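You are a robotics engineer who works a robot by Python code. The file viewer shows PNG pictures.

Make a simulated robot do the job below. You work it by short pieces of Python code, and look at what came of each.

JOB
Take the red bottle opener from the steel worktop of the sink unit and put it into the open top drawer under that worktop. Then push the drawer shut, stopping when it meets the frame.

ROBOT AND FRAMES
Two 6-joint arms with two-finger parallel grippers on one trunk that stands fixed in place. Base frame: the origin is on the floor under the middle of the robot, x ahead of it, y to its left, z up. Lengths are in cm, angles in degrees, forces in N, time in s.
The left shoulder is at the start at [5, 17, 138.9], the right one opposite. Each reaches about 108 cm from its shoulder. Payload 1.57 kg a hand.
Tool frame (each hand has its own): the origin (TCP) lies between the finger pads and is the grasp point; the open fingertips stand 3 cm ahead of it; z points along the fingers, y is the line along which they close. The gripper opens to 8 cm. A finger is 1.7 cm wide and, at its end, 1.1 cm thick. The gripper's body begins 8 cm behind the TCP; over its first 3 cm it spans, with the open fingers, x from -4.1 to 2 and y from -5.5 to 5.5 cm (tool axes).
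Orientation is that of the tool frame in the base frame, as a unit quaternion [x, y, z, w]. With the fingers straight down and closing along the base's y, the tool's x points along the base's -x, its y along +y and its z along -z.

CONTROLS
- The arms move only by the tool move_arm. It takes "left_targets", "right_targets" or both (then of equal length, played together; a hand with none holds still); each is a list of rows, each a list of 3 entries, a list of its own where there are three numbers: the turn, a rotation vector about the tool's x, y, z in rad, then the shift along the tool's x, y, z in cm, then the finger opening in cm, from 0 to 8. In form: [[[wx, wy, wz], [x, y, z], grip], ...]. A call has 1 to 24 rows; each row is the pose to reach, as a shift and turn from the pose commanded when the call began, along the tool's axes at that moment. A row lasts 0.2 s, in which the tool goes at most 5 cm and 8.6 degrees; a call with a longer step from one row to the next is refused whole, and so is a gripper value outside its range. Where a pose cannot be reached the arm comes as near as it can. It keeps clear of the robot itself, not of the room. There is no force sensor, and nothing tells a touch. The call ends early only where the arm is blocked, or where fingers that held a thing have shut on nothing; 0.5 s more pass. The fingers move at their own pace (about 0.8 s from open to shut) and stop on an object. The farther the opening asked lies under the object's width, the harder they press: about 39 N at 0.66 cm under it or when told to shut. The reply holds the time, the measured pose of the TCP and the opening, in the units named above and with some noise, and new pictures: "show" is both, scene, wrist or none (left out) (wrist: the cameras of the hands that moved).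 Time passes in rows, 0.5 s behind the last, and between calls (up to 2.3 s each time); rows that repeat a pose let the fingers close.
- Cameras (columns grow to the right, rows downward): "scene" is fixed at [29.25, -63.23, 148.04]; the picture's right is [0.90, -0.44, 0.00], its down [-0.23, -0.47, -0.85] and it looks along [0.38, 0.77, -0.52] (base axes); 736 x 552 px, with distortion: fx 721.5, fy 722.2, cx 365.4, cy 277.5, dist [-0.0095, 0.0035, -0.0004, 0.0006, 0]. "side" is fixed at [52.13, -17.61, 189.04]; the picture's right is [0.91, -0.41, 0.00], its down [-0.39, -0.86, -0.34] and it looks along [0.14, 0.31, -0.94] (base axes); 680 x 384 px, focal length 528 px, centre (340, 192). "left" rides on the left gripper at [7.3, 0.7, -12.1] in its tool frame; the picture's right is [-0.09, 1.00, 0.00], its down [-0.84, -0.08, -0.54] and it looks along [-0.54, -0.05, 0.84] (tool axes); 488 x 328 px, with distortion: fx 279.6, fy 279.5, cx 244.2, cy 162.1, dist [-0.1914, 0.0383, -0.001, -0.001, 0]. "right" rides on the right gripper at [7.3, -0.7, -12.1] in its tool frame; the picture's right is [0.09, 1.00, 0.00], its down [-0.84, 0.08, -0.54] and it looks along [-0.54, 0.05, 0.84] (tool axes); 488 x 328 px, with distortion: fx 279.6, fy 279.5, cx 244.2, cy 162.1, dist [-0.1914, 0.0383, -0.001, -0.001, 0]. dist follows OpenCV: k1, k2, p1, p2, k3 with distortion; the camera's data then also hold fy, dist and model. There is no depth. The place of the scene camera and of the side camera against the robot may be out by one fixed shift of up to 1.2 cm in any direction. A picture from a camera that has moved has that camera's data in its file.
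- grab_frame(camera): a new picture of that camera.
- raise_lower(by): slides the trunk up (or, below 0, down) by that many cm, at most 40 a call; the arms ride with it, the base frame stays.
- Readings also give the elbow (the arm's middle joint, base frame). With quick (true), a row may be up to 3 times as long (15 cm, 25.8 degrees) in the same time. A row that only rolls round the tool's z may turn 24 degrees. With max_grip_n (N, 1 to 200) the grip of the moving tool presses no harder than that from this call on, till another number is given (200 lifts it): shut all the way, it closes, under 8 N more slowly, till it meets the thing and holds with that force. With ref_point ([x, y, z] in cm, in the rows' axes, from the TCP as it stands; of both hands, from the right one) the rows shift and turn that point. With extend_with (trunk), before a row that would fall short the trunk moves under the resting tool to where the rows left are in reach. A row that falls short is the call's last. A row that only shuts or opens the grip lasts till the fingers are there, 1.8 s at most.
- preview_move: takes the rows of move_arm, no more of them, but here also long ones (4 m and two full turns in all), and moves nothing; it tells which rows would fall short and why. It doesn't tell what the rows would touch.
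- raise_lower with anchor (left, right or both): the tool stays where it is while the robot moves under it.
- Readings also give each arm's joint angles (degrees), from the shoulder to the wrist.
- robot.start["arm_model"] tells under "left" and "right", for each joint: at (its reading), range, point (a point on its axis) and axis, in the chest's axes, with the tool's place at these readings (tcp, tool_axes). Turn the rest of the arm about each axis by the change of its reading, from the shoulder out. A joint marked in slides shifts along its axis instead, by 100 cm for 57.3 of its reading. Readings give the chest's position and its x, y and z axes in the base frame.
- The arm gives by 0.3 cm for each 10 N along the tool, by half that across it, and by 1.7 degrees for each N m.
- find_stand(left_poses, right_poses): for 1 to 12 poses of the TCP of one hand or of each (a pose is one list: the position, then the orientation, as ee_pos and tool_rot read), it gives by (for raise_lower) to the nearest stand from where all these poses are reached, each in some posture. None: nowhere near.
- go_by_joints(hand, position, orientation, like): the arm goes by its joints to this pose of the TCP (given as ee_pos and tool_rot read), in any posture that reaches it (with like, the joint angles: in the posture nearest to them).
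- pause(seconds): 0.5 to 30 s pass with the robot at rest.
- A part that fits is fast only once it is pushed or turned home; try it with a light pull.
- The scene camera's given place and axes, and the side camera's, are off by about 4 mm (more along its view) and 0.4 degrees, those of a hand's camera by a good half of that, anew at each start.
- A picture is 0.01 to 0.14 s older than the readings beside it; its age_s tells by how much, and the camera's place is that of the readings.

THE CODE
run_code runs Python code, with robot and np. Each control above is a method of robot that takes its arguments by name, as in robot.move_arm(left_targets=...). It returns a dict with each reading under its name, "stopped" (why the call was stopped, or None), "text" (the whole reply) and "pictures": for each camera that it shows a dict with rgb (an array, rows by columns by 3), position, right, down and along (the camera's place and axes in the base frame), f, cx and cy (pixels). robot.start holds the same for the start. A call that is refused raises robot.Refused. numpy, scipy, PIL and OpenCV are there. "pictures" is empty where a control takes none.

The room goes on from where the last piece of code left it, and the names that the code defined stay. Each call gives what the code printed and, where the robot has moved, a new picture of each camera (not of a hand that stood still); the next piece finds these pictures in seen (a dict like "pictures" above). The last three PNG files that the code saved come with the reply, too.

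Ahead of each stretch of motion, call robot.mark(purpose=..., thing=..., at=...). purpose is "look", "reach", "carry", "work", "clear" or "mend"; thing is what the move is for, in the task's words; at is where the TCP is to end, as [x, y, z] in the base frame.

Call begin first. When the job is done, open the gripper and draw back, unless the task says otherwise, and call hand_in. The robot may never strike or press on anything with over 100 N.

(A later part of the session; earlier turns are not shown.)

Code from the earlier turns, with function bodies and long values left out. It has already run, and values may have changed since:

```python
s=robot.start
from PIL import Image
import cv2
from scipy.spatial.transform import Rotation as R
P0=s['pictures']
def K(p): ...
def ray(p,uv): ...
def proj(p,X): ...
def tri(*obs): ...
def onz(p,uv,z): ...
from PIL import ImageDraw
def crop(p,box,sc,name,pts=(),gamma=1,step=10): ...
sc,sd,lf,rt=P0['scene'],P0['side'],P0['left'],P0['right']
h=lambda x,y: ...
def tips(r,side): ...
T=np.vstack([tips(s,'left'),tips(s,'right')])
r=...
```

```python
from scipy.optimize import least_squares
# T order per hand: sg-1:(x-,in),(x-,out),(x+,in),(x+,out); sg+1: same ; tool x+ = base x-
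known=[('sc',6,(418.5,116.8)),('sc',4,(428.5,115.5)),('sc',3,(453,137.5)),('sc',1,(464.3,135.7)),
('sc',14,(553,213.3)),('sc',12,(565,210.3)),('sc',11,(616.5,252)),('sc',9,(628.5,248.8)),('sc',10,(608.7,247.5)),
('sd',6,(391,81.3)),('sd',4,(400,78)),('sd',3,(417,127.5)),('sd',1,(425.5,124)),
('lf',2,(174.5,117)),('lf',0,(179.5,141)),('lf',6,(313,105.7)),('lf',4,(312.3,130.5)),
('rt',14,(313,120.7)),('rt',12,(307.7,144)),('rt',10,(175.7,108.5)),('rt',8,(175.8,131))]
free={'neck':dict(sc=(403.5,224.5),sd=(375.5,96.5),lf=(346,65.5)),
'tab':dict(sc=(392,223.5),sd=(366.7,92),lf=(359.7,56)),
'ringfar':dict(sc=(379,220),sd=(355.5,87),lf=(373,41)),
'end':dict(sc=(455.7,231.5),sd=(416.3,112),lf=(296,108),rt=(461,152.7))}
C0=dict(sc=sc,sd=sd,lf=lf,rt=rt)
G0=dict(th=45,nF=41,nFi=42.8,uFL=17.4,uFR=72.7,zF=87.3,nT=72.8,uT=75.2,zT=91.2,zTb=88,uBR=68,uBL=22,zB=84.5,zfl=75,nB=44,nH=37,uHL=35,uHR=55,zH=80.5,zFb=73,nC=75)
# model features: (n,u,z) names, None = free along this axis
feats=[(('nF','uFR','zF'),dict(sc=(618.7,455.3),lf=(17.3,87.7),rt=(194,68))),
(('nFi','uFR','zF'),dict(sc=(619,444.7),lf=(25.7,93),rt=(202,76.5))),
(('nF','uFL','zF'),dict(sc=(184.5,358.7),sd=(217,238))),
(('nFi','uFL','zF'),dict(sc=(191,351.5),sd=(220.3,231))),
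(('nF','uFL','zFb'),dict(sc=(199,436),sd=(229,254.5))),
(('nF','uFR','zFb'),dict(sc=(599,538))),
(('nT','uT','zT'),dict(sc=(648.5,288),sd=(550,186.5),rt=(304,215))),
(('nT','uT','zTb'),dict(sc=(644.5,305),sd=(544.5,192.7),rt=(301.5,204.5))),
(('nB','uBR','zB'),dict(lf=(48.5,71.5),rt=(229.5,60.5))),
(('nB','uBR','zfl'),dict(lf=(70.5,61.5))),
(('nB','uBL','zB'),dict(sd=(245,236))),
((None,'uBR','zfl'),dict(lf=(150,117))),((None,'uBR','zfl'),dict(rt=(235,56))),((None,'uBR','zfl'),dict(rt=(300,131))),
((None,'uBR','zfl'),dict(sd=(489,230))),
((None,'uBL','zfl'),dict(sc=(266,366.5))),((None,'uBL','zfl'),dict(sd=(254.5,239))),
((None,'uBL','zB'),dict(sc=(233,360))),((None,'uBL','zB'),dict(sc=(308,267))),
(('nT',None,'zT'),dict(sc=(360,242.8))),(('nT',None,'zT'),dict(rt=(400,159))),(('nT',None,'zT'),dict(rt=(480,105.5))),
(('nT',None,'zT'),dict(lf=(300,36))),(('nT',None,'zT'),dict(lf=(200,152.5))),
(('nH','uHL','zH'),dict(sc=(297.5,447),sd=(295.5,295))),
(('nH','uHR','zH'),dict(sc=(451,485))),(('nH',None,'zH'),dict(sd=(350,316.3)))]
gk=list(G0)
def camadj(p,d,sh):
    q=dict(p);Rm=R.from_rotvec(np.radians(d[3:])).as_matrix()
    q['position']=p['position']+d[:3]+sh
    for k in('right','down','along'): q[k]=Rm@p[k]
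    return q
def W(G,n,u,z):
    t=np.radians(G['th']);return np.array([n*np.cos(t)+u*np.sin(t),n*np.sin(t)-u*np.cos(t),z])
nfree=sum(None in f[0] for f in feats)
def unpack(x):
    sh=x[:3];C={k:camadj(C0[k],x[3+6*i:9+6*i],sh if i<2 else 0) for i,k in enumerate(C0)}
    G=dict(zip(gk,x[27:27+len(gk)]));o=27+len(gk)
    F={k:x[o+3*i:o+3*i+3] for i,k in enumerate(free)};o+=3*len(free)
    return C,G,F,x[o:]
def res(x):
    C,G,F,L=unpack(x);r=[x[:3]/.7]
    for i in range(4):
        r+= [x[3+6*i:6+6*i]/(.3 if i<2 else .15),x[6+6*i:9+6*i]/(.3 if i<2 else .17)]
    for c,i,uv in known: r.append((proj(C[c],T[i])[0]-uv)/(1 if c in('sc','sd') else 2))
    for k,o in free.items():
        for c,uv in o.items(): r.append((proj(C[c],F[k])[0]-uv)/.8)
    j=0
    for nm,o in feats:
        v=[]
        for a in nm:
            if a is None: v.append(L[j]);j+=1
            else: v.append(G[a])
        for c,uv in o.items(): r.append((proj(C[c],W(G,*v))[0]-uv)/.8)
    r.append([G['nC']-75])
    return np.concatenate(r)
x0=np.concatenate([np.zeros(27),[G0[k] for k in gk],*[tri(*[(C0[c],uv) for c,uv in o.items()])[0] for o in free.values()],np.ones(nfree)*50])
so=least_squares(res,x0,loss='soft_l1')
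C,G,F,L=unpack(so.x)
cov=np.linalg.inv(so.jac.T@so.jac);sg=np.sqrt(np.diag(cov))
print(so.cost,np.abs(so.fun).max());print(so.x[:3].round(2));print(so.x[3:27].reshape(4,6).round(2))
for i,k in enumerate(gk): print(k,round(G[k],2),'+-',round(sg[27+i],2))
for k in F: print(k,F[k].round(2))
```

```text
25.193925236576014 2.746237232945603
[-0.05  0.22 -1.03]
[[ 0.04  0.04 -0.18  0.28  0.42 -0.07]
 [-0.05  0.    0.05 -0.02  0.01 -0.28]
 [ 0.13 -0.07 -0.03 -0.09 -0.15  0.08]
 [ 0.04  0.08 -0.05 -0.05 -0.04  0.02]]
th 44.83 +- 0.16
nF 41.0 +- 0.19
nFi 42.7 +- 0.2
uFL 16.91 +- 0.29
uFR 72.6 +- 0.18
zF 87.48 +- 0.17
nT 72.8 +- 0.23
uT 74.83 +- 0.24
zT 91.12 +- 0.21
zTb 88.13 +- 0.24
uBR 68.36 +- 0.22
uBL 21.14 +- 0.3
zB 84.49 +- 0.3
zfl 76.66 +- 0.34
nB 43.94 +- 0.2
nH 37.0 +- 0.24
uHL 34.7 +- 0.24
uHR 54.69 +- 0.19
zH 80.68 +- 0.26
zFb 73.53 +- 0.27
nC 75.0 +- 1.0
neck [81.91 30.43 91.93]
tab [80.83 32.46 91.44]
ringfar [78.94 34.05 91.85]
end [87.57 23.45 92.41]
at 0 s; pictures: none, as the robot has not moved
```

```python
from scipy.spatial.transform import Slerp
Rd=R.from_quat([0,1,0,0]);LT=22.0
def ori(head,tilt): return R.from_euler('z',head,degrees=True)*R.from_euler('y',-tilt,degrees=True)*Rd
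th=np.radians(G['th']);nv=np.array([np.cos(th),np.sin(th),0]);uv_=np.array([np.sin(th),-np.cos(th),0])
def nuz(X): X=np.array(X);return np.array([X@nv,X@uv_,X[2]]).round(2)
cmd={'left':[np.array(s['left_ee_pos']),Rd,8.],'right':[np.array(s['right_ee_pos']),Rd,8.]}
def wrist(p,Q): return p-Q.apply([0,0,LT])
def rows(side,poses):
    p0,Q0,_=cmd[side]
    return [[(Q0.inv()*Q).as_rotvec().tolist(),Q0.inv().apply(p-p0).tolist(),float(g)] for p,Q,g in poses]
ss=lambda t:t*t*(3-2*t)
def path(side,xy,Q1,g1,N):
    p0,Q0,g0=cmd[side];wz=wrist(p0,Q0)[2];sl=Slerp([0,1],R.concatenate([Q0,Q1]));out=[]
    for i in range(1,N+1):
        t=ss(i/N);Q=sl(t);p=np.r_[p0[:2]+(np.array(xy[:2])-p0[:2])*t,wz+Q.apply([0,0,LT])[2]]
        out.append([p,Q,g0+(g1-g0)*t])
    return out
def brief(r):
    print({k:r[k] for k in r if k not in('text','pictures','chest axes','left_elbow','right_elbow')})
def go(left=None,right=None,preview=False,**kw):
    a={}
    if left: a['left_targets']=rows('left',left)
    if right: a['right_targets']=rows('right',right)
    if preview: print(robot.preview_move(**a)['text']);return
    r=robot.move_arm(**a,**kw)
    if left: cmd['left']=list(left[-1])
    if right: cmd['right']=list(right[-1])
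    brief(r);return r
def lift(by):
    r=robot.raise_lower(by=by)
    for k in cmd: cmd[k][0]=cmd[k][0]+[0,0,by]
    brief(r);return r
ax=F['end']-F['ringfar'];head=np.degrees(np.arctan2(ax[1],ax[0]))
gp=F['neck']+(F['end']-F['neck'])*.48
print(head,gp,nuz(gp))
Lp=path('left',gp,ori(head,0),5,12)
Rp=path('right',W(G,31.5,44.7,0),ori(G['th'],20),0,12)
print(Lp[-1][0],Rp[-1][0],Rp[-1][1].apply([0,0,1]))
go(Lp,Rp,preview=True)
# underside of the arm, closed plane
for uv in [(200,67),(305,56),(45,110)]:
    o,d=ray(C['sc'],uv)
    print([ (o+d*(y-o[1])/d[1]).round(1) for y in(-21,-23)])
```

```text
-50.85539084137604 [84.62795804 27.07920702 92.15941182] [79.11 40.46 92.16]
[ 84.62795804  27.07920702 116.77      ] [ 53.85350863  -9.49418816 117.97676234] [ 0.24256373  0.24112365 -0.93969262]
every row is in reach
[array([ 39.1, -21. , 135.6]), array([ 38.7, -23. , 136.1])]
[array([ 45.7, -21. , 135.4]), array([ 44.9, -23. , 136. ])]
[array([ 30.4, -21. , 134.4]), array([ 30.3, -23. , 135. ])]
at 0 s; pictures: scene, side
```

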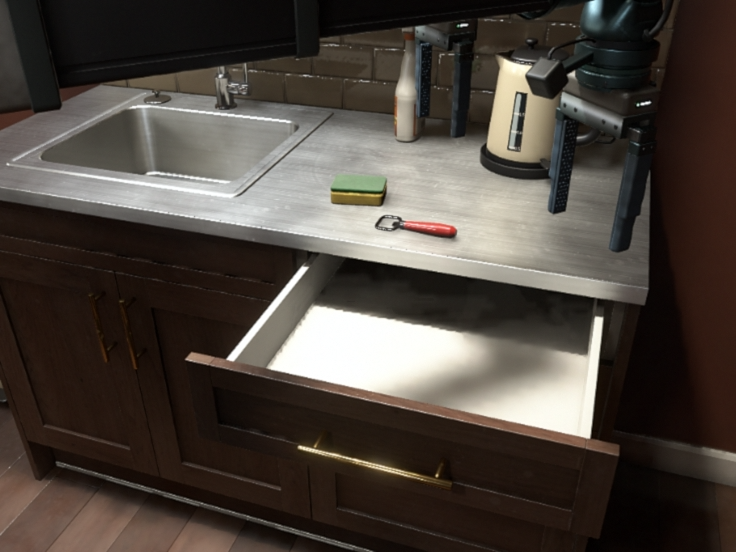

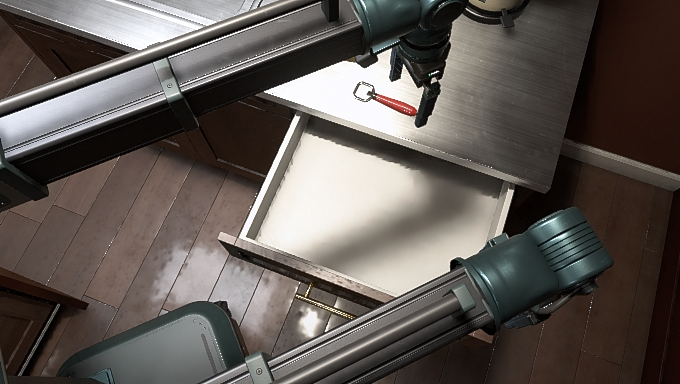

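```python
robot.mark(purpose='reach',thing='red bottle opener',at=[84.6,27.1,94.5])
r1=go(Lp,Rp,show='both')
def adj(p,name,r=None):
    i=['scene','side','left','right'].index(name);d=so.x[3+6*i:9+6*i].copy()
    if i<2: return camadj(p,d,so.x[:3])
    Q=R.from_quat(r[name+'_tool_rot'])*Rd.inv()
    return camadj(p,np.r_[Q.apply(d[:3]),Q.apply(d[3:])],0)
print(r1['pictures'].keys())
l1=adj(r1['pictures']['left'],'left',r1);q1=adj(r1['pictures']['right'],'right',r1)
crop(l1,(150,0,350,160),6,'a.png',proj(l1,list(F.values())))
pts=[W(G,G['nH'],G['uHL'],G['zH']),W(G,G['nH'],G['uHR'],G['zH']),W(G,G['nF'],G['uFR'],G['zF']),W(G,G['nF'],G['uFL'],G['zF']),W(G,G['nT'],G['uT'],G['zT'])]+list(F.values())
crop(q1,(0,0,488,328),3,'b.png',proj(q1,pts),step=20,gamma=.7)
```

```text
{'stopped': None, 'time': 3.7, 'left_ee_pos': [84.73, 27.1, 116.62], 'left_tool_rot': [0.43, 0.903, -0.001, 0.0], 'left_gripper_width': 4.92, 'left_joint angles': [7.3, 0.0, 10.6, 12.3, 0.0, -90.0, -58.1], 'right_ee_pos': [53.57, -9.5, 118.13], 'right_tool_rot': [-0.376, 0.91, 0.067, 0.159], 'right_gripper_width': 0.0, 'right_joint angles': [-2.9, 0.0, 0.1, 1.8, 13.7, -75.4, -43.9], "left joints allow a turn about the tool's z of": [110.0, -230.0], "right joints allow a turn about the tool's z of": [210.0, -120.0], 'trunk travel left (down, up)': [-89.4, 7.6], 'chest position': [0.12, 0.1, 138.8]}
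dict_keys(['scene', 'right', 'left'])
at 4 s; pictures: scene, right, left, side, a.png, b.png
```

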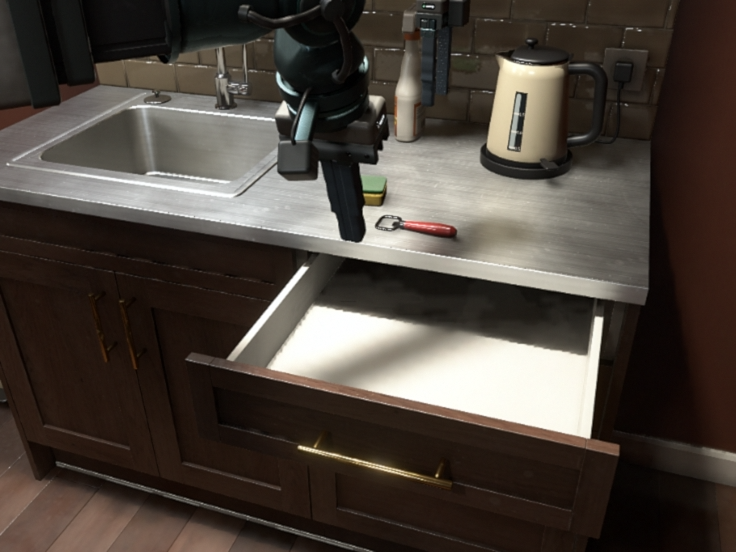

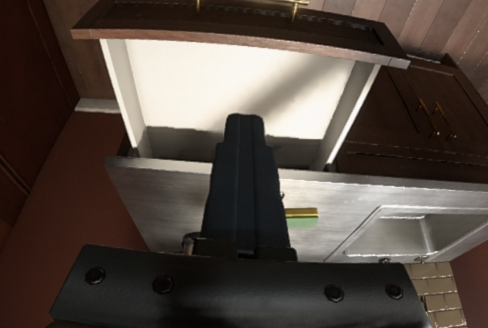

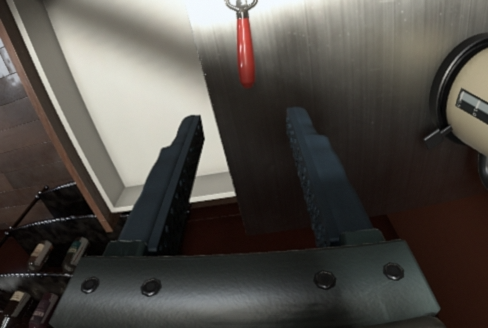

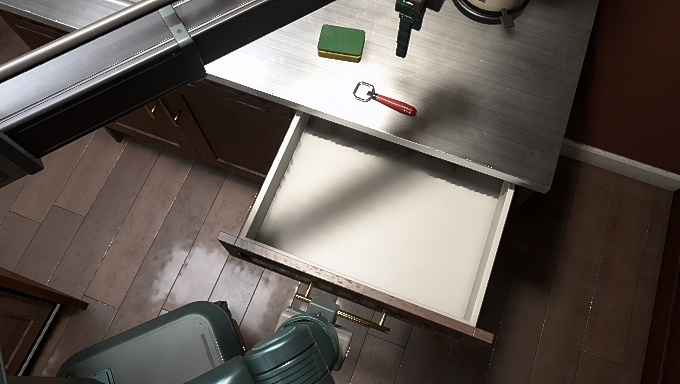

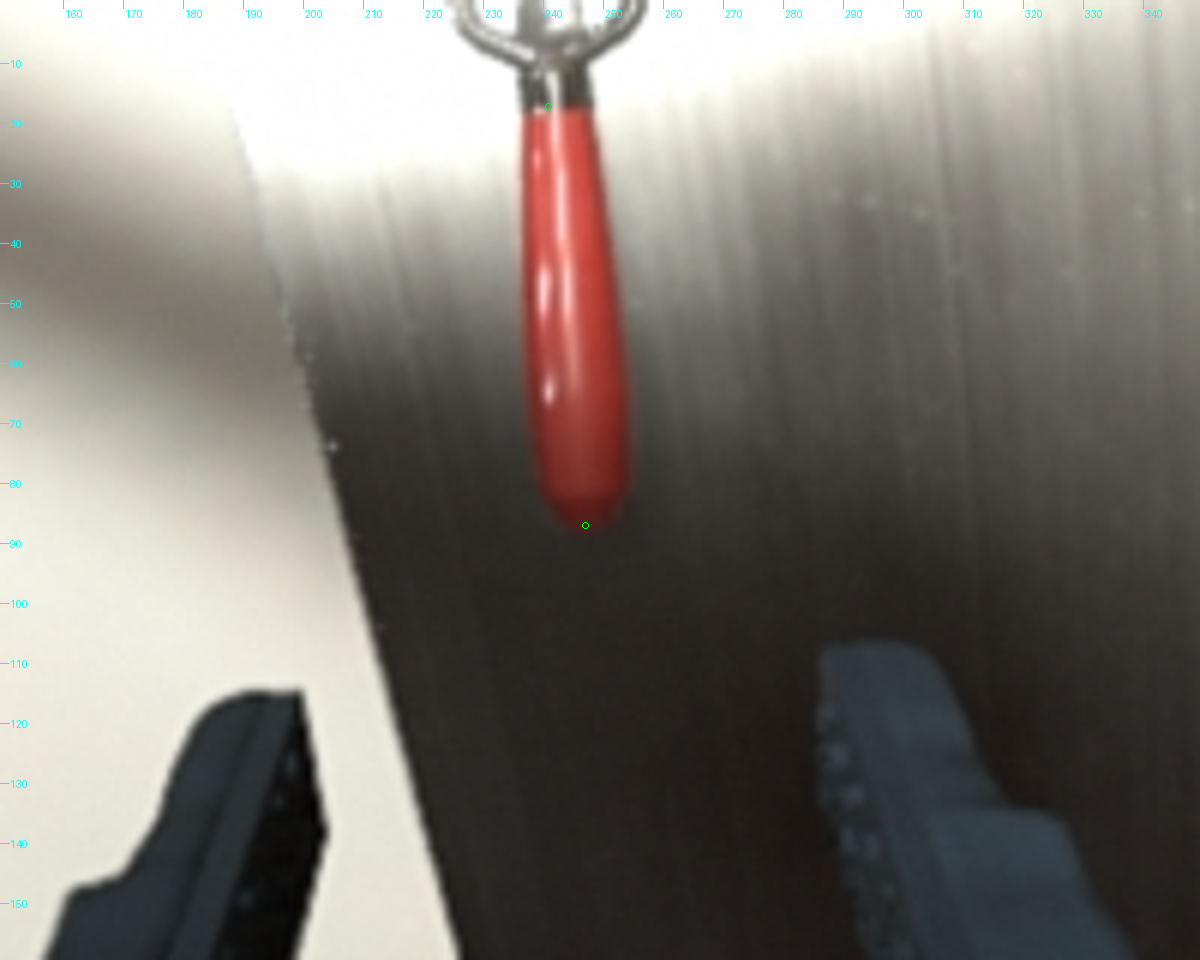

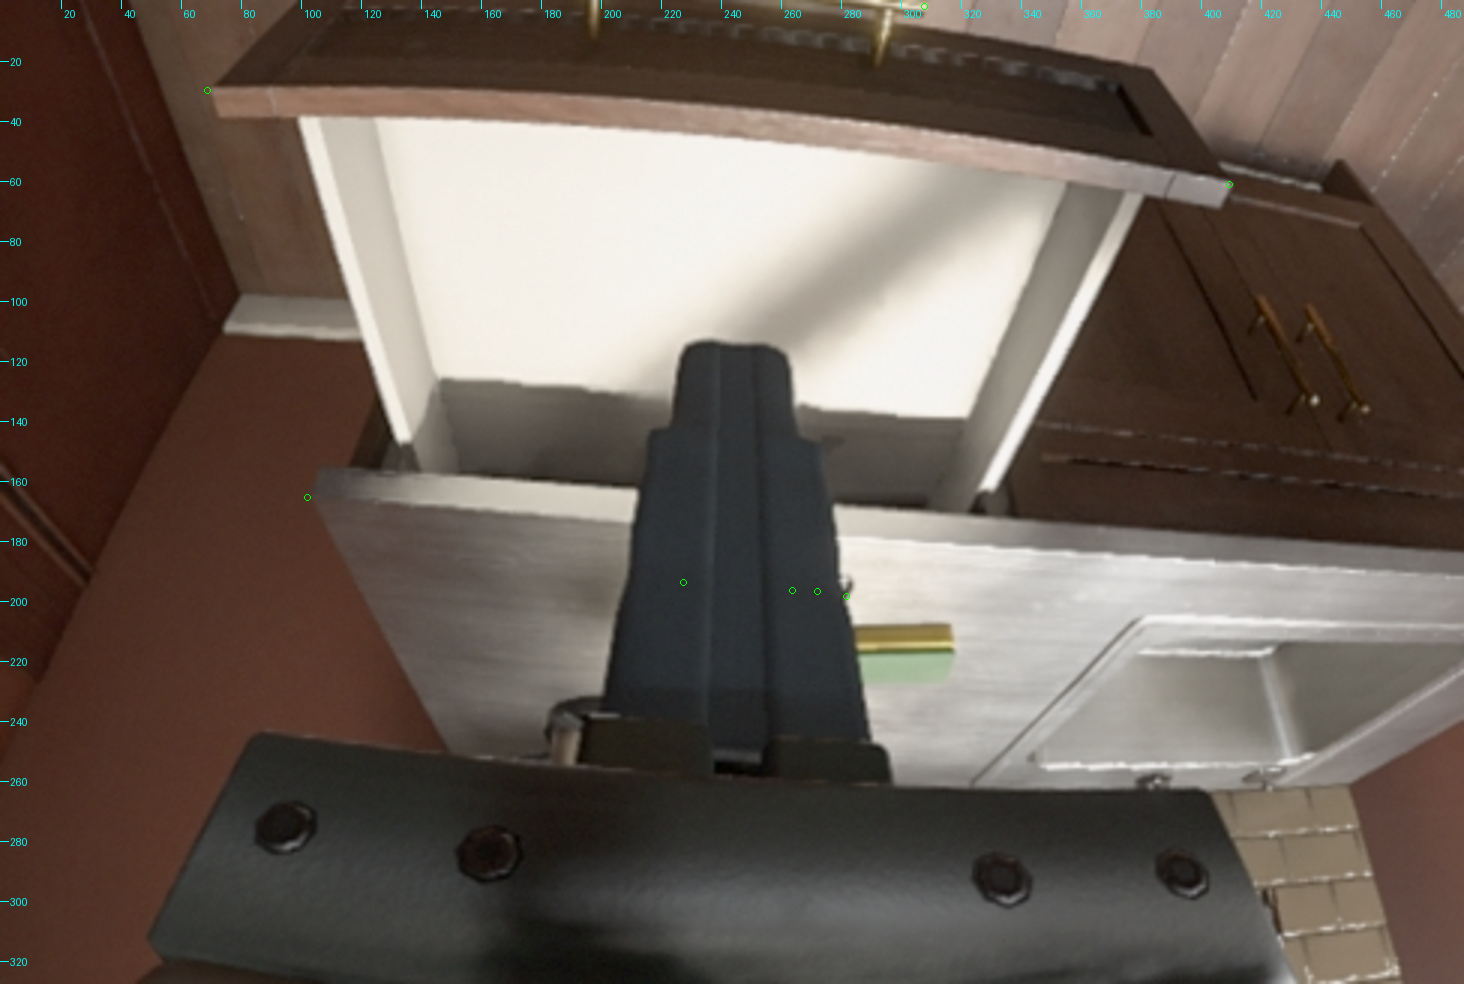

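```python
S1=dict(seen)
r2=lift(-22.1)
p=robot.grab_frame('left');print(p.keys())
p=p['pictures']['left'] if 'pictures' in p else p
l2=adj(p,'left',r2)
crop(l2,(150,0,350,200),5,'a.png',np.vstack([proj(l2,list(F.values())),proj(l2,tips(r2,'left'))]))
p=robot.grab_frame('scene');p=p['pictures']['scene'] if 'pictures' in p else p
s2=adj(p,'scene')
crop(s2,(360,175,480,255),10,'b.png',np.vstack([proj(s2,list(F.values())),proj(s2,tips(r2,'left'))]))
```

```text
{'stopped': None, 'time': 6.6, 'left_ee_pos': [84.59, 27.11, 94.58], 'left_tool_rot': [0.43, 0.903, -0.001, 0.0], 'left_gripper_width': 4.92, 'left_joint angles': [7.2, 0.0, 10.6, 12.3, 0.1, -90.0, -58.1], 'right_ee_pos': [53.72, -9.45, 95.97], 'right_tool_rot': [-0.375, 0.91, 0.066, 0.161], 'right_gripper_width': 0.0, 'right_joint angles': [-2.8, 0.0, 0.1, 1.7, 13.8, -75.2, -43.9], 'trunk travel left (down, up)': [-67.3, 29.7], 'chest position': [0.26, -0.01, 116.86]}
Traceback (most recent call last):
  File "code8", line 4, in <module>
    p=robot.grab_frame('left');print(p.keys())
TypeError: Robot.__getattr__.<locals>.call() takes 0 positional arguments but 1 was given
at 7 s; pictures: scene, right, left, side
```

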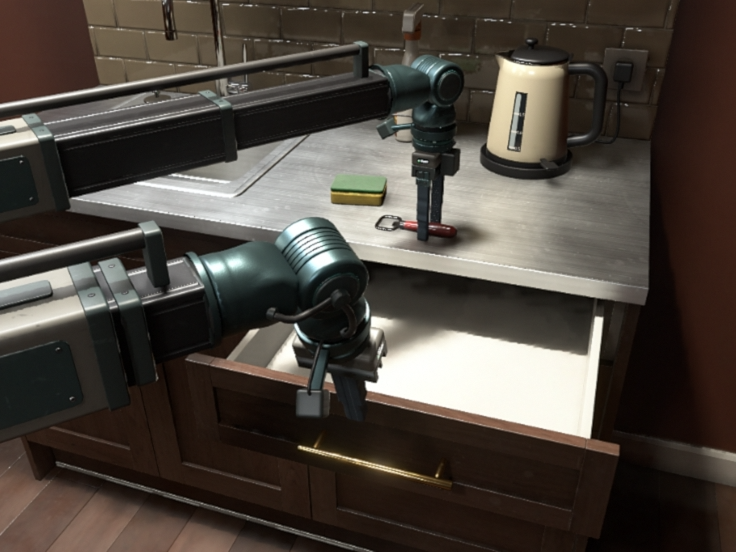

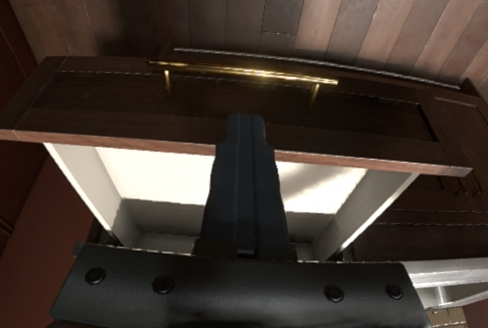

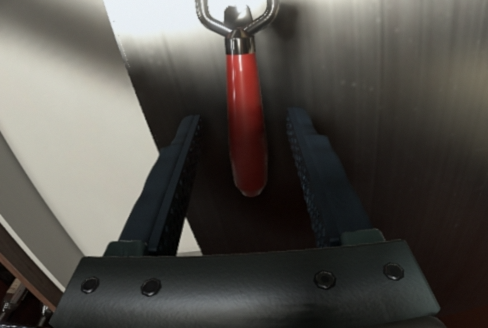

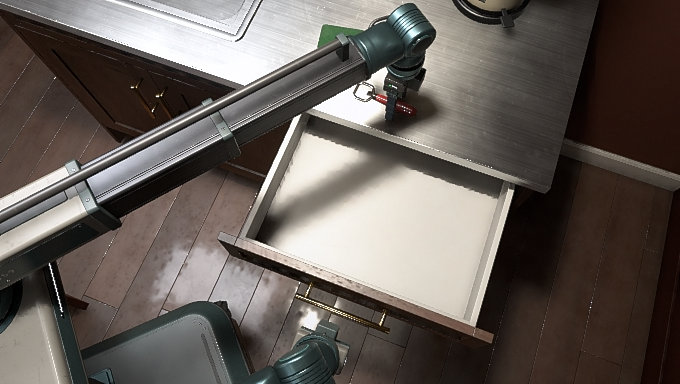

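```python
S2=dict(seen)
l2=adj(S2['left'],'left',r2);s2=adj(S2['scene'],'scene');q2=adj(S2['right'],'right',r2)
crop(l2,(150,0,350,220),5,'a.png',np.vstack([proj(l2,list(F.values())),proj(l2,tips(r2,'left'))]),gamma=.7)
crop(s2,(360,175,480,255),10,'b.png',np.vstack([proj(s2,list(F.values())),proj(s2,tips(r2,'left'))]))
crop(q2,(0,0,488,328),3,'c.png',proj(q2,pts),step=20,gamma=.6)
print(tri((l2,(240.5,52)),(C['lf'],(346,65.5)),(C['sc'],(403.5,224.5))))
print(tri((l2,(250.5,190)),(l1,(247,86.5)),(C['sc'],(454.5,231.5))))
```

```text
(array([82.02, 30.57, 91.83]), [0.07, 0.1, 0.13])
(array([87.47, 23.64, 92.43]), [0.11, 0.12, 0.04])
at 7 s; pictures: a.png, b.png, c.png
```

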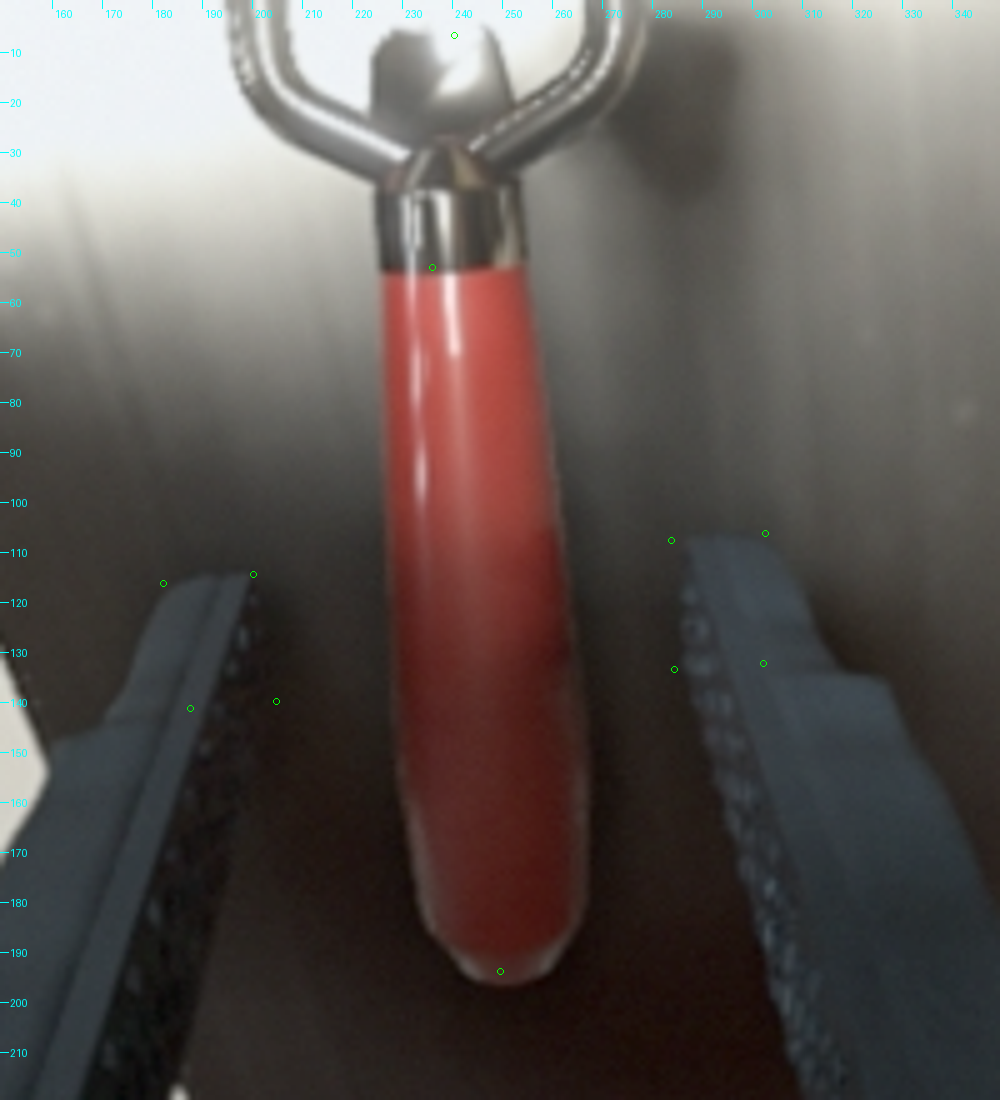

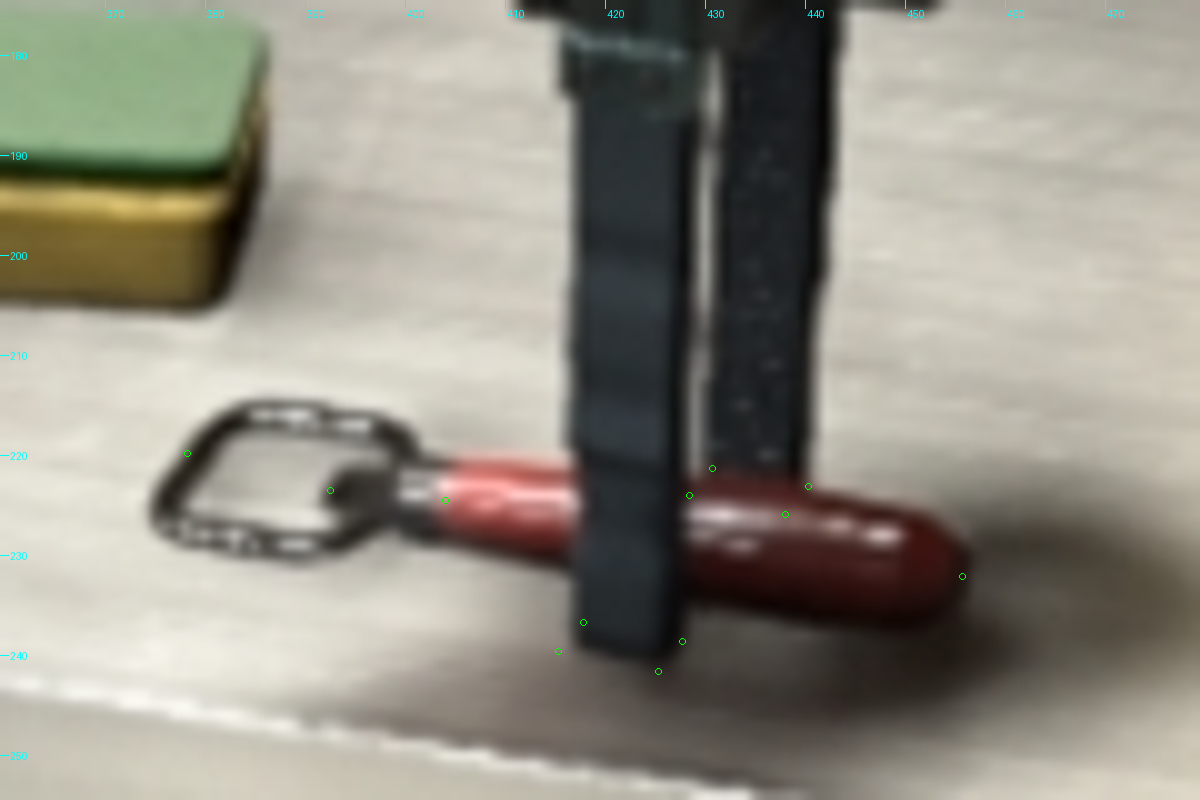

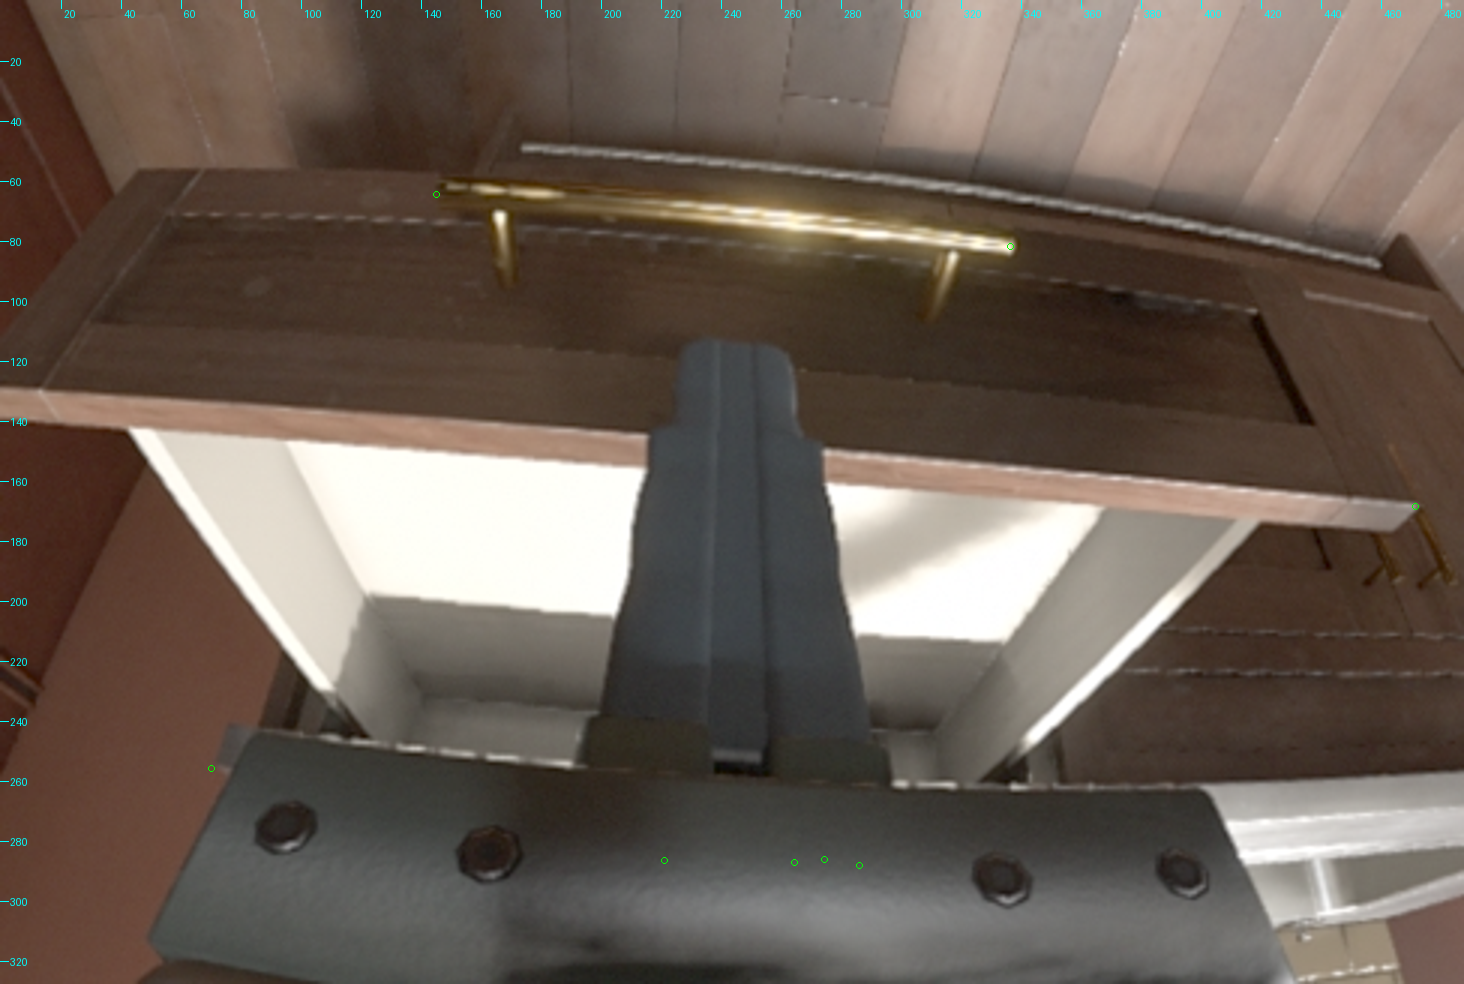

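```python
p,Q,g=cmd['left']
r3=go([[p,Q,0]],max_grip_n=25,show='wrist')
if 1.2<r3['left_gripper_width']<2.3:
    place=W(G,58,43,80.2)
    robot.mark(purpose='carry',thing='red bottle opener',at=place.round(1).tolist())
    r4=lift(4)
```

```text
{'stopped': None, 'time': 8.6, 'left_ee_pos': [84.64, 27.04, 94.56], 'left_tool_rot': [0.429, 0.903, -0.003, -0.002], 'left_gripper_width': 2.07, 'left_joint angles': [7.2, 0.0, 10.7, 12.4, 0.1, -90.3, -58.1], 'right_ee_pos': [53.72, -9.46, 96.0], 'right_tool_rot': [-0.377, 0.91, 0.067, 0.16], 'right_gripper_width': 0.0, 'right_joint angles': [-2.8, 0.0, 0.1, 1.7, 13.7, -75.2, -43.9], "left joints allow a turn about the tool's z of": [110.0, -230.0], 'trunk travel left (down, up)': [-67.3, 29.7], 'chest position': [0.27, -0.01, 116.89]}
{'stopped': None, 'time': 9.5, 'left_ee_pos': [84.63, 27.11, 98.69], 'left_tool_rot': [0.429, 0.903, -0.003, -0.002], 'left_gripper_width': 2.07, 'left_joint angles': [7.2, 0.0, 10.7, 12.4, 0.0, -90.3, -58.1], 'right_ee_pos': [53.58, -9.48, 100.04], 'right_tool_rot': [-0.377, 0.91, 0.066, 0.16], 'right_gripper_width': 0.0, 'right_joint angles': [-2.9, 0.0, 0.1, 1.7, 13.7, -75.2, -43.8], 'trunk travel left (down, up)': [-71.3, 25.7], 'chest position': [0.17, 0.14, 120.81]}
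at 9 s; pictures: scene, right, left, side
```

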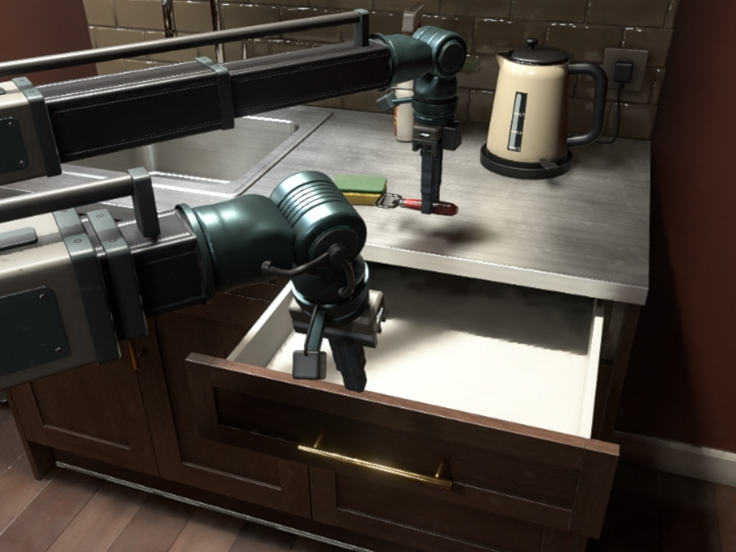

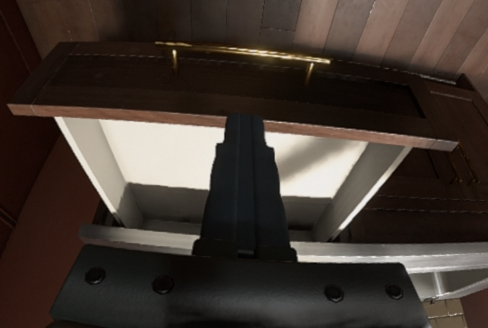

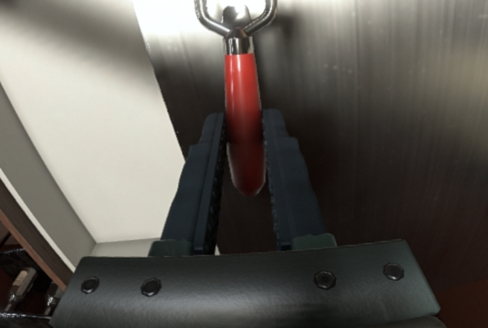

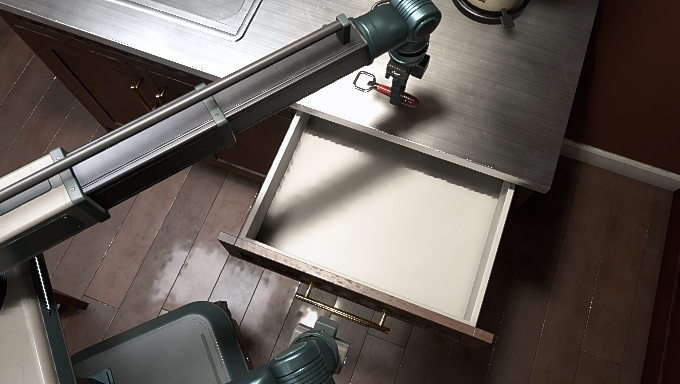

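```python
S4=dict(seen)
Lp=path('left',place,cmd['left'][1],0,9)
r5=go(Lp,show='both')
l5=adj(r5['pictures']['left'],'left',r5)
q4=adj(S4['right'],'right',r4)
def line(u,z,n0=44,n1=85): return [W(G,n,u,z) for n in np.arange(n0,n1,4)]
fl=line(G['uBL'],G['zfl'])+line(G['uBR'],G['zfl'])+line(G['uBL'],G['zB'])+line(G['uBR'],G['zB'])
crop(q4,(0,80,488,280),3,'a.png',proj(q4,fl),step=20,gamma=.8)
crop(l5,(0,0,488,328),3,'b.png',proj(l5,fl[11:19]+fl[33:41]),step=20,gamma=.8)
def onu(p,px,u):
    o,d=ray(p,px);return nuz(o+d*(u-o@uv_)/(d@uv_))
print(onu(q2,(96,147),G['uBR']),onu(q2,(123,198),G['uBR']),onu(q2,(367,168.5),G['uBL']),onu(q2,(334,213),G['uBL']))
print(onu(q1,(125,39),G['uBR']),onu(q1,(146,125.5),G['uBR']),onu(q1,(355,60.5),G['uBL']),onu(q1,(322.5,138.5),G['uBL']))
```

```text
{'stopped': None, 'time': 11.6, 'left_ee_pos': [71.56, 10.44, 98.68], 'left_tool_rot': [0.429, 0.903, -0.003, -0.002], 'left_gripper_width': 2.07, 'left_joint angles': [-5.6, 0.0, 6.9, 8.5, 0.1, -90.3, -45.3], 'right_ee_pos': [53.65, -9.46, 99.99], 'right_tool_rot': [-0.377, 0.91, 0.067, 0.16], 'right_gripper_width': 0.0, 'right_joint angles': [-2.9, 0.0, 0.1, 1.7, 13.7, -75.2, -43.8], "left joints allow a turn about the tool's z of": [120.0, -210.0], 'trunk travel left (down, up)': [-71.3, 25.7], 'chest position': [0.05, -0.03, 120.71]}
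[57.08 68.36 76.31] [75.06 68.36 76.08] [56.84 21.14 76.48] [73.99 21.14 76.5 ]
[49.06 68.36 76.15] [74.75 68.36 75.68] [48.87 21.14 76.68] [72.68 21.14 77.15]
at 12 s; pictures: scene, left, side, a.png, b.png
```

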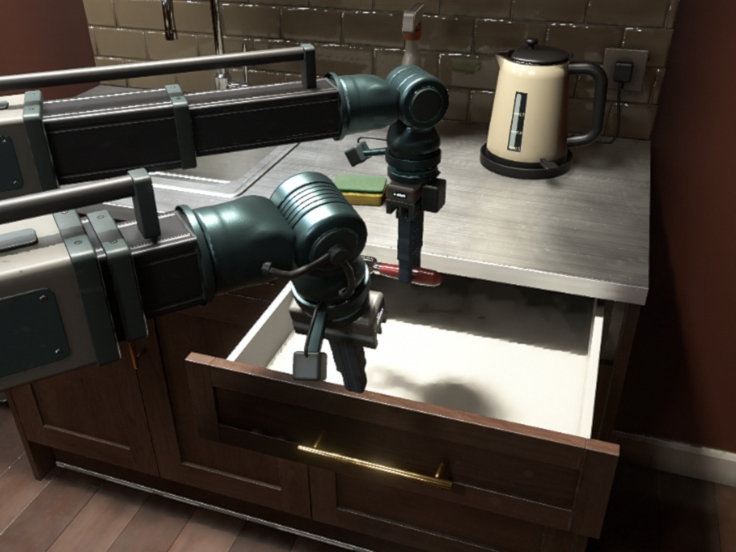

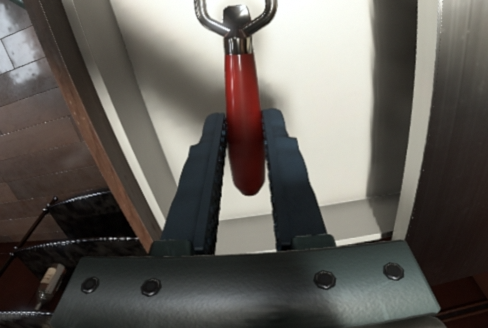

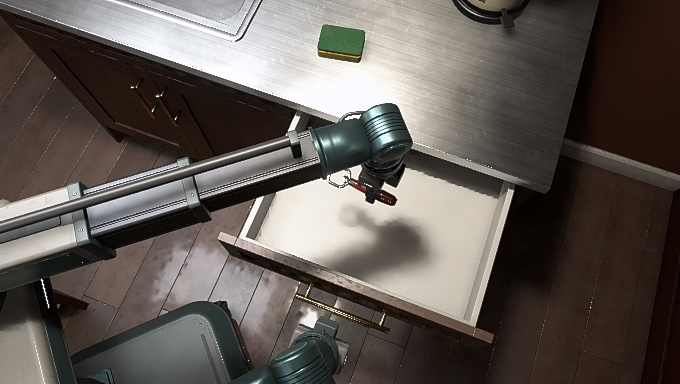

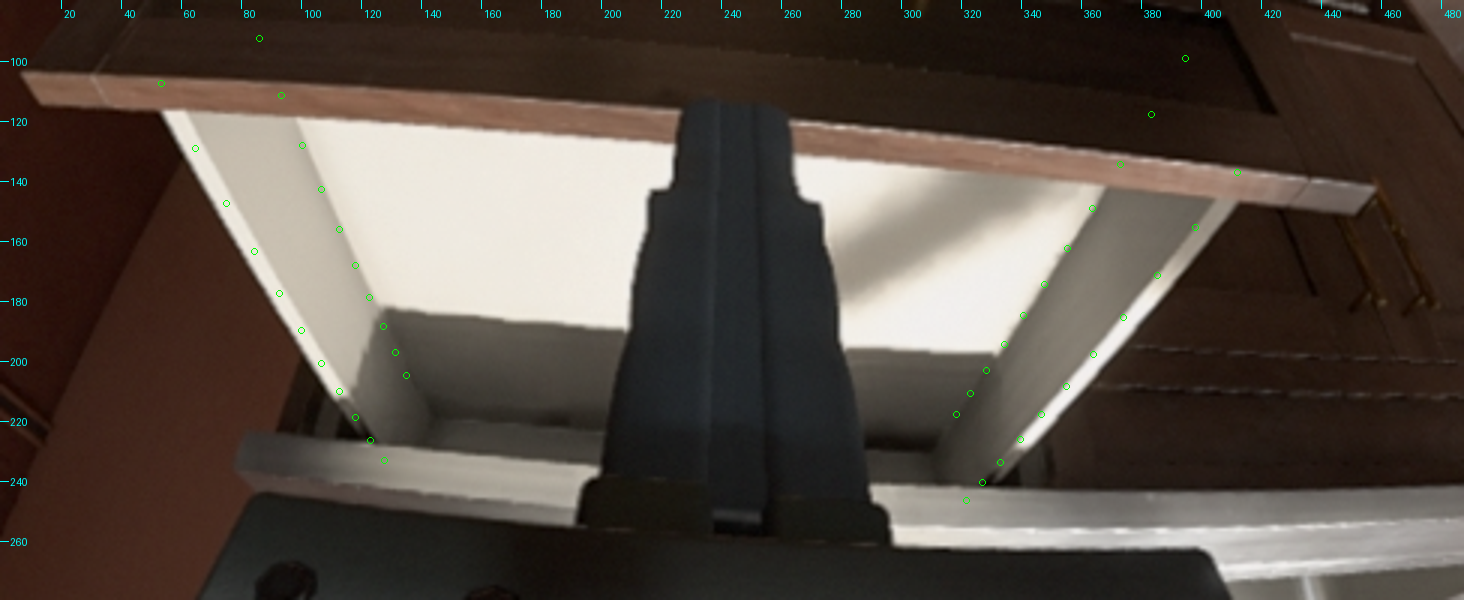

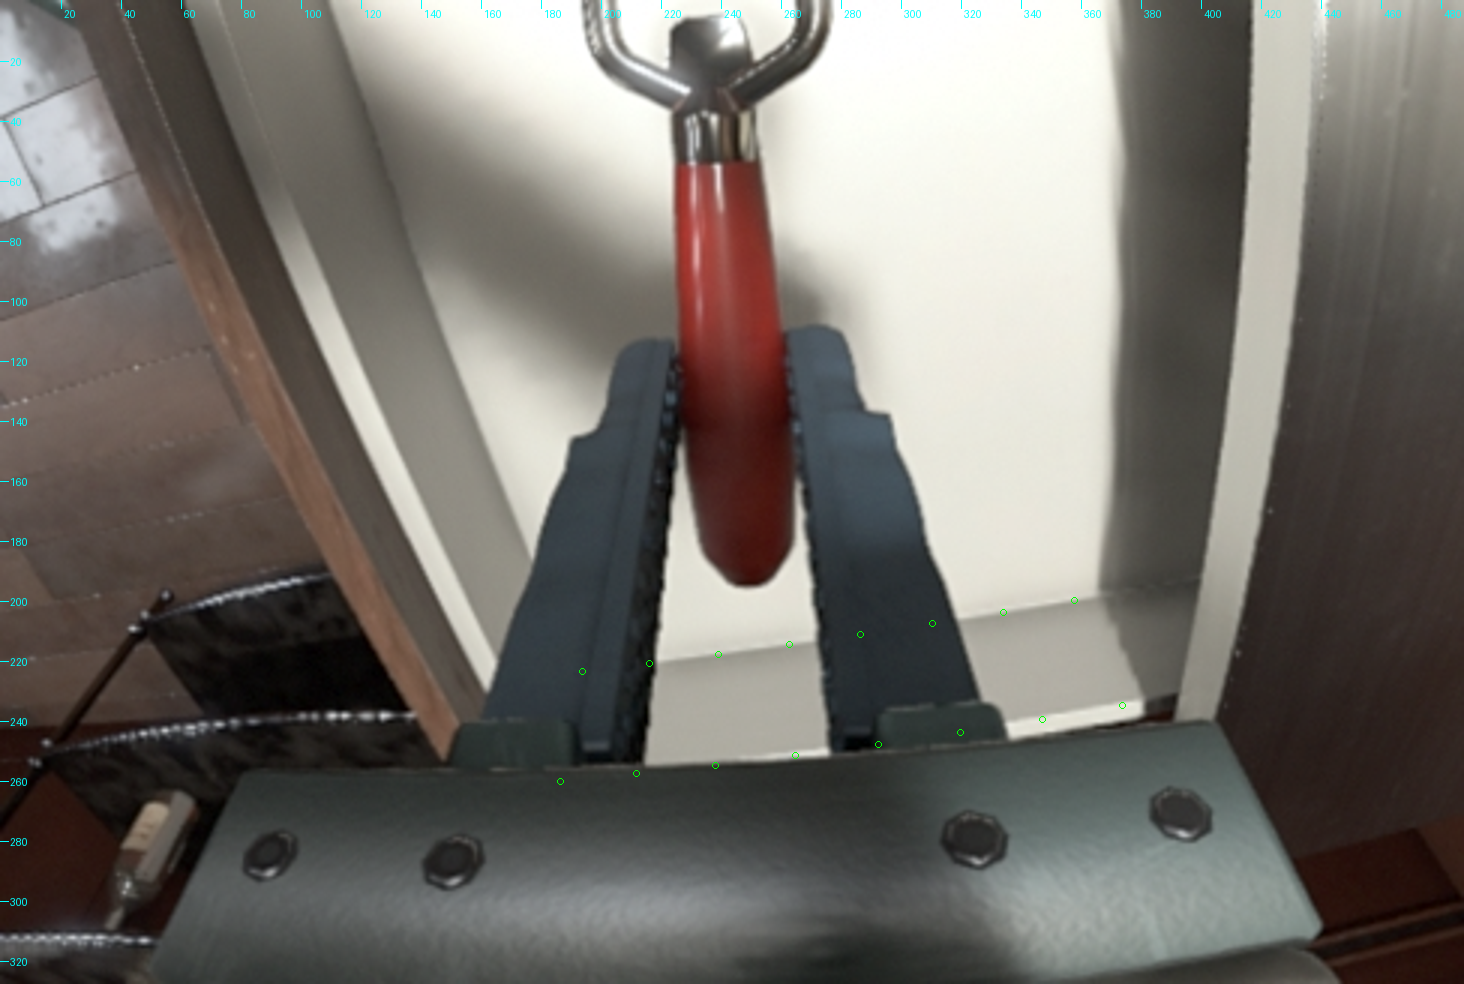

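```python
r6=lift(-18.5)
```

```text
{'stopped': None, 'time': 14.0, 'left_ee_pos': [71.5, 10.48, 80.33], 'left_tool_rot': [0.429, 0.903, -0.002, 0.0], 'left_gripper_width': 2.07, 'left_joint angles': [-5.5, 0.0, 6.9, 8.5, 0.2, -90.1, -45.4], 'right_ee_pos': [53.47, -9.5, 81.57], 'right_tool_rot': [-0.375, 0.91, 0.066, 0.162], 'right_gripper_width': 0.0, 'right_joint angles': [-2.9, 0.0, 0.1, 1.7, 13.8, -75.2, -43.8], 'trunk travel left (down, up)': [-52.8, 44.2], 'chest position': [-0.08, -0.05, 102.23]}
at 14 s; pictures: scene, right, left, side
```

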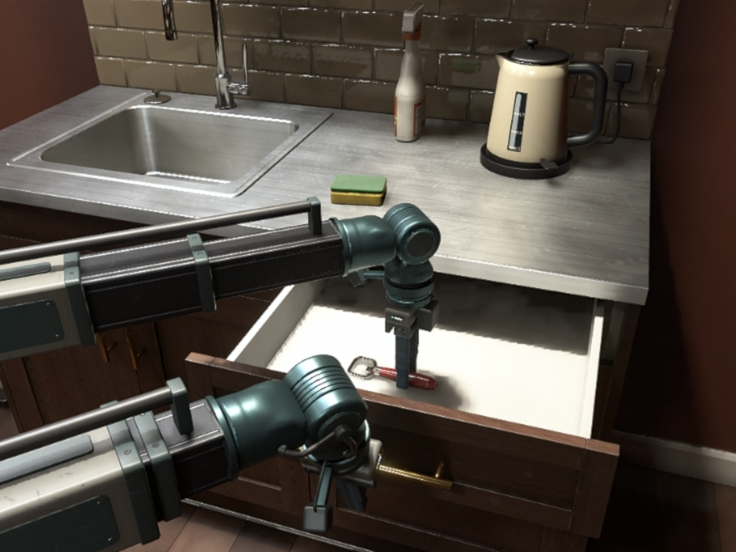

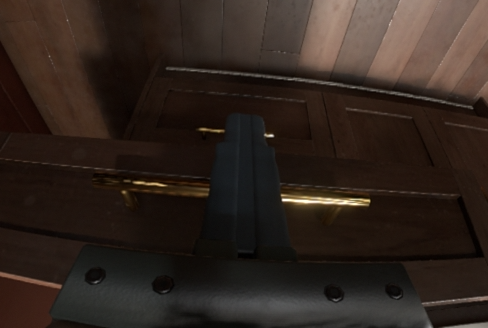

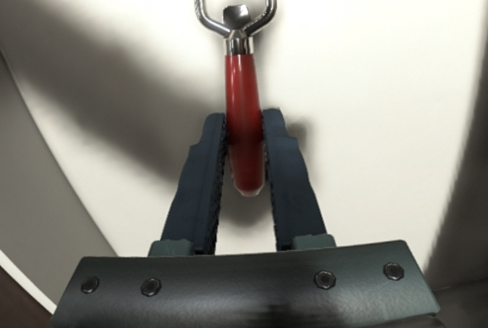

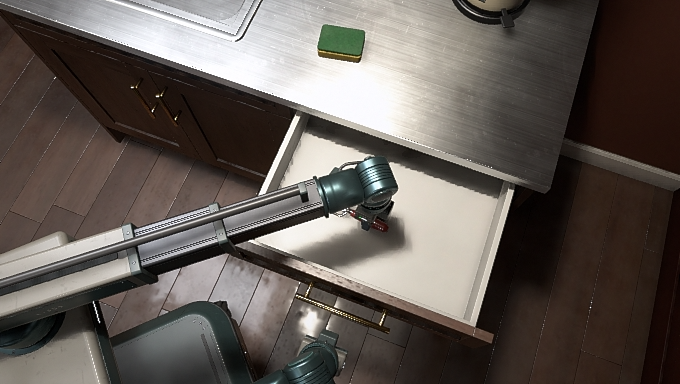

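```python
S6=dict(seen)
l6=adj(S6['left'],'left',r6);q6=adj(S6['right'],'right',r6);s6=adj(S6['scene'],'scene')
im=np.hstack([l5['rgb'][0:230,170:320],l6['rgb'][0:230,170:320]])
Image.fromarray(im).resize((1200,920),Image.BICUBIC).save('a.png')
crop(s6,(335,335,465,415),10,'b.png')
crop(q6,(0,0,488,328),3,'c.png',proj(q6,pts[:2]),step=20,gamma=.5)
p0,Q0,_=cmd['left'];w0=wrist(p0,Q0);print(p0,w0)
hd=np.array([np.cos(np.radians(head)),np.sin(np.radians(head)),0])
def exit_pose(t):
    a=75*t;Q=ori(head,a)
    k=max(0,(t-.35)/.65)**2
    w=w0-hd*25*np.sin(np.radians(a))+k*(-19*uv_+1.0*nv)
    return [w+Q.apply([0,0,LT]),Q,5.5]
N=15
Ex=[exit_pose(ss(i/N)) for i in range(1,N+1)]
for p,Q,g in Ex:
    w=wrist(p,Q)
    print('tip',nuz(p+Q.apply([.85,0,3])),'cam',nuz(p+Q.apply([8.3,.7,-13.5])),'wrist',nuz(w),round(np.hypot(w[0]-5,w[1]-17),1))
print(np.linalg.norm(np.diff([e[0] for e in Ex],axis=0),axis=1).round(1))
go(Ex,preview=True)
```

```text
[71.44904711 10.39392451 80.17      ] [ 71.44904711  10.39392451 102.17      ]
tip [58.08 42.15 77.16] cam [59.55 34.54 93.53] wrist [ 58.04  42.59 102.17] 66.5
tip [58.08 42.16 77.17] cam [59.62 33.78 93.16] wrist [ 58.16  41.42 102.17] 65.7
tip [58.08 42.16 77.29] cam [59.73 32.66 92.62] wrist [ 58.34  39.62 102.17] 64.4
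tip [58.08 42.18 77.63] cam [59.87 31.29 92.  ] wrist [ 58.56  37.34 102.17] 62.9
tip [58.08 42.2  78.31] cam [60.02 29.82 91.39] wrist [ 58.82  34.72 102.17] 61.2
tip [58.08 42.24 79.4 ] cam [60.16 28.37 90.87] wrist [ 59.1   31.94 102.17] 59.5
tip [58.09 41.85 80.91] cam [60.31 26.63 90.49] wrist [ 59.4   28.73 102.17] 57.6
tip [58.16 40.57 82.81] cam [60.49 24.24 90.31] wrist [ 59.73  24.8  102.17] 55.4
tip [58.27 38.45 85.  ] cam [60.68 21.3  90.32] wrist [ 60.07  20.35 102.17] 53.1
tip [58.41 35.66 87.33] cam [60.87 17.99 90.52] wrist [ 60.4   15.62 102.17] 51.0
tip [58.57 32.47 89.62] cam [61.06 14.57 90.84] wrist [ 60.72  10.94 102.17] 49.2
tip [58.74 29.27 91.7 ] cam [61.23 11.33 91.22] wrist [ 60.99   6.66 102.17] 47.9
tip [58.88 26.46 93.37] cam [61.36  8.61 91.59] wrist [ 61.2    3.16 102.17] 47.1
tip [58.98 24.51 94.48] cam [61.46  6.75 91.85] wrist [ 61.34   0.82 102.17] 46.8
tip [59.02 23.78 94.88] cam [61.49  6.07 91.95] wrist [ 6.1390e+01 -3.0000e-02  1.0217e+02] 46.6
[0.1 0.3 0.5 0.7 1.1 1.6 2.4 3.2 3.7 4.  3.9 3.3 2.3 0.8]
every row is in reach
at 14 s; pictures: scene, side, a.png, b.png, c.png
```

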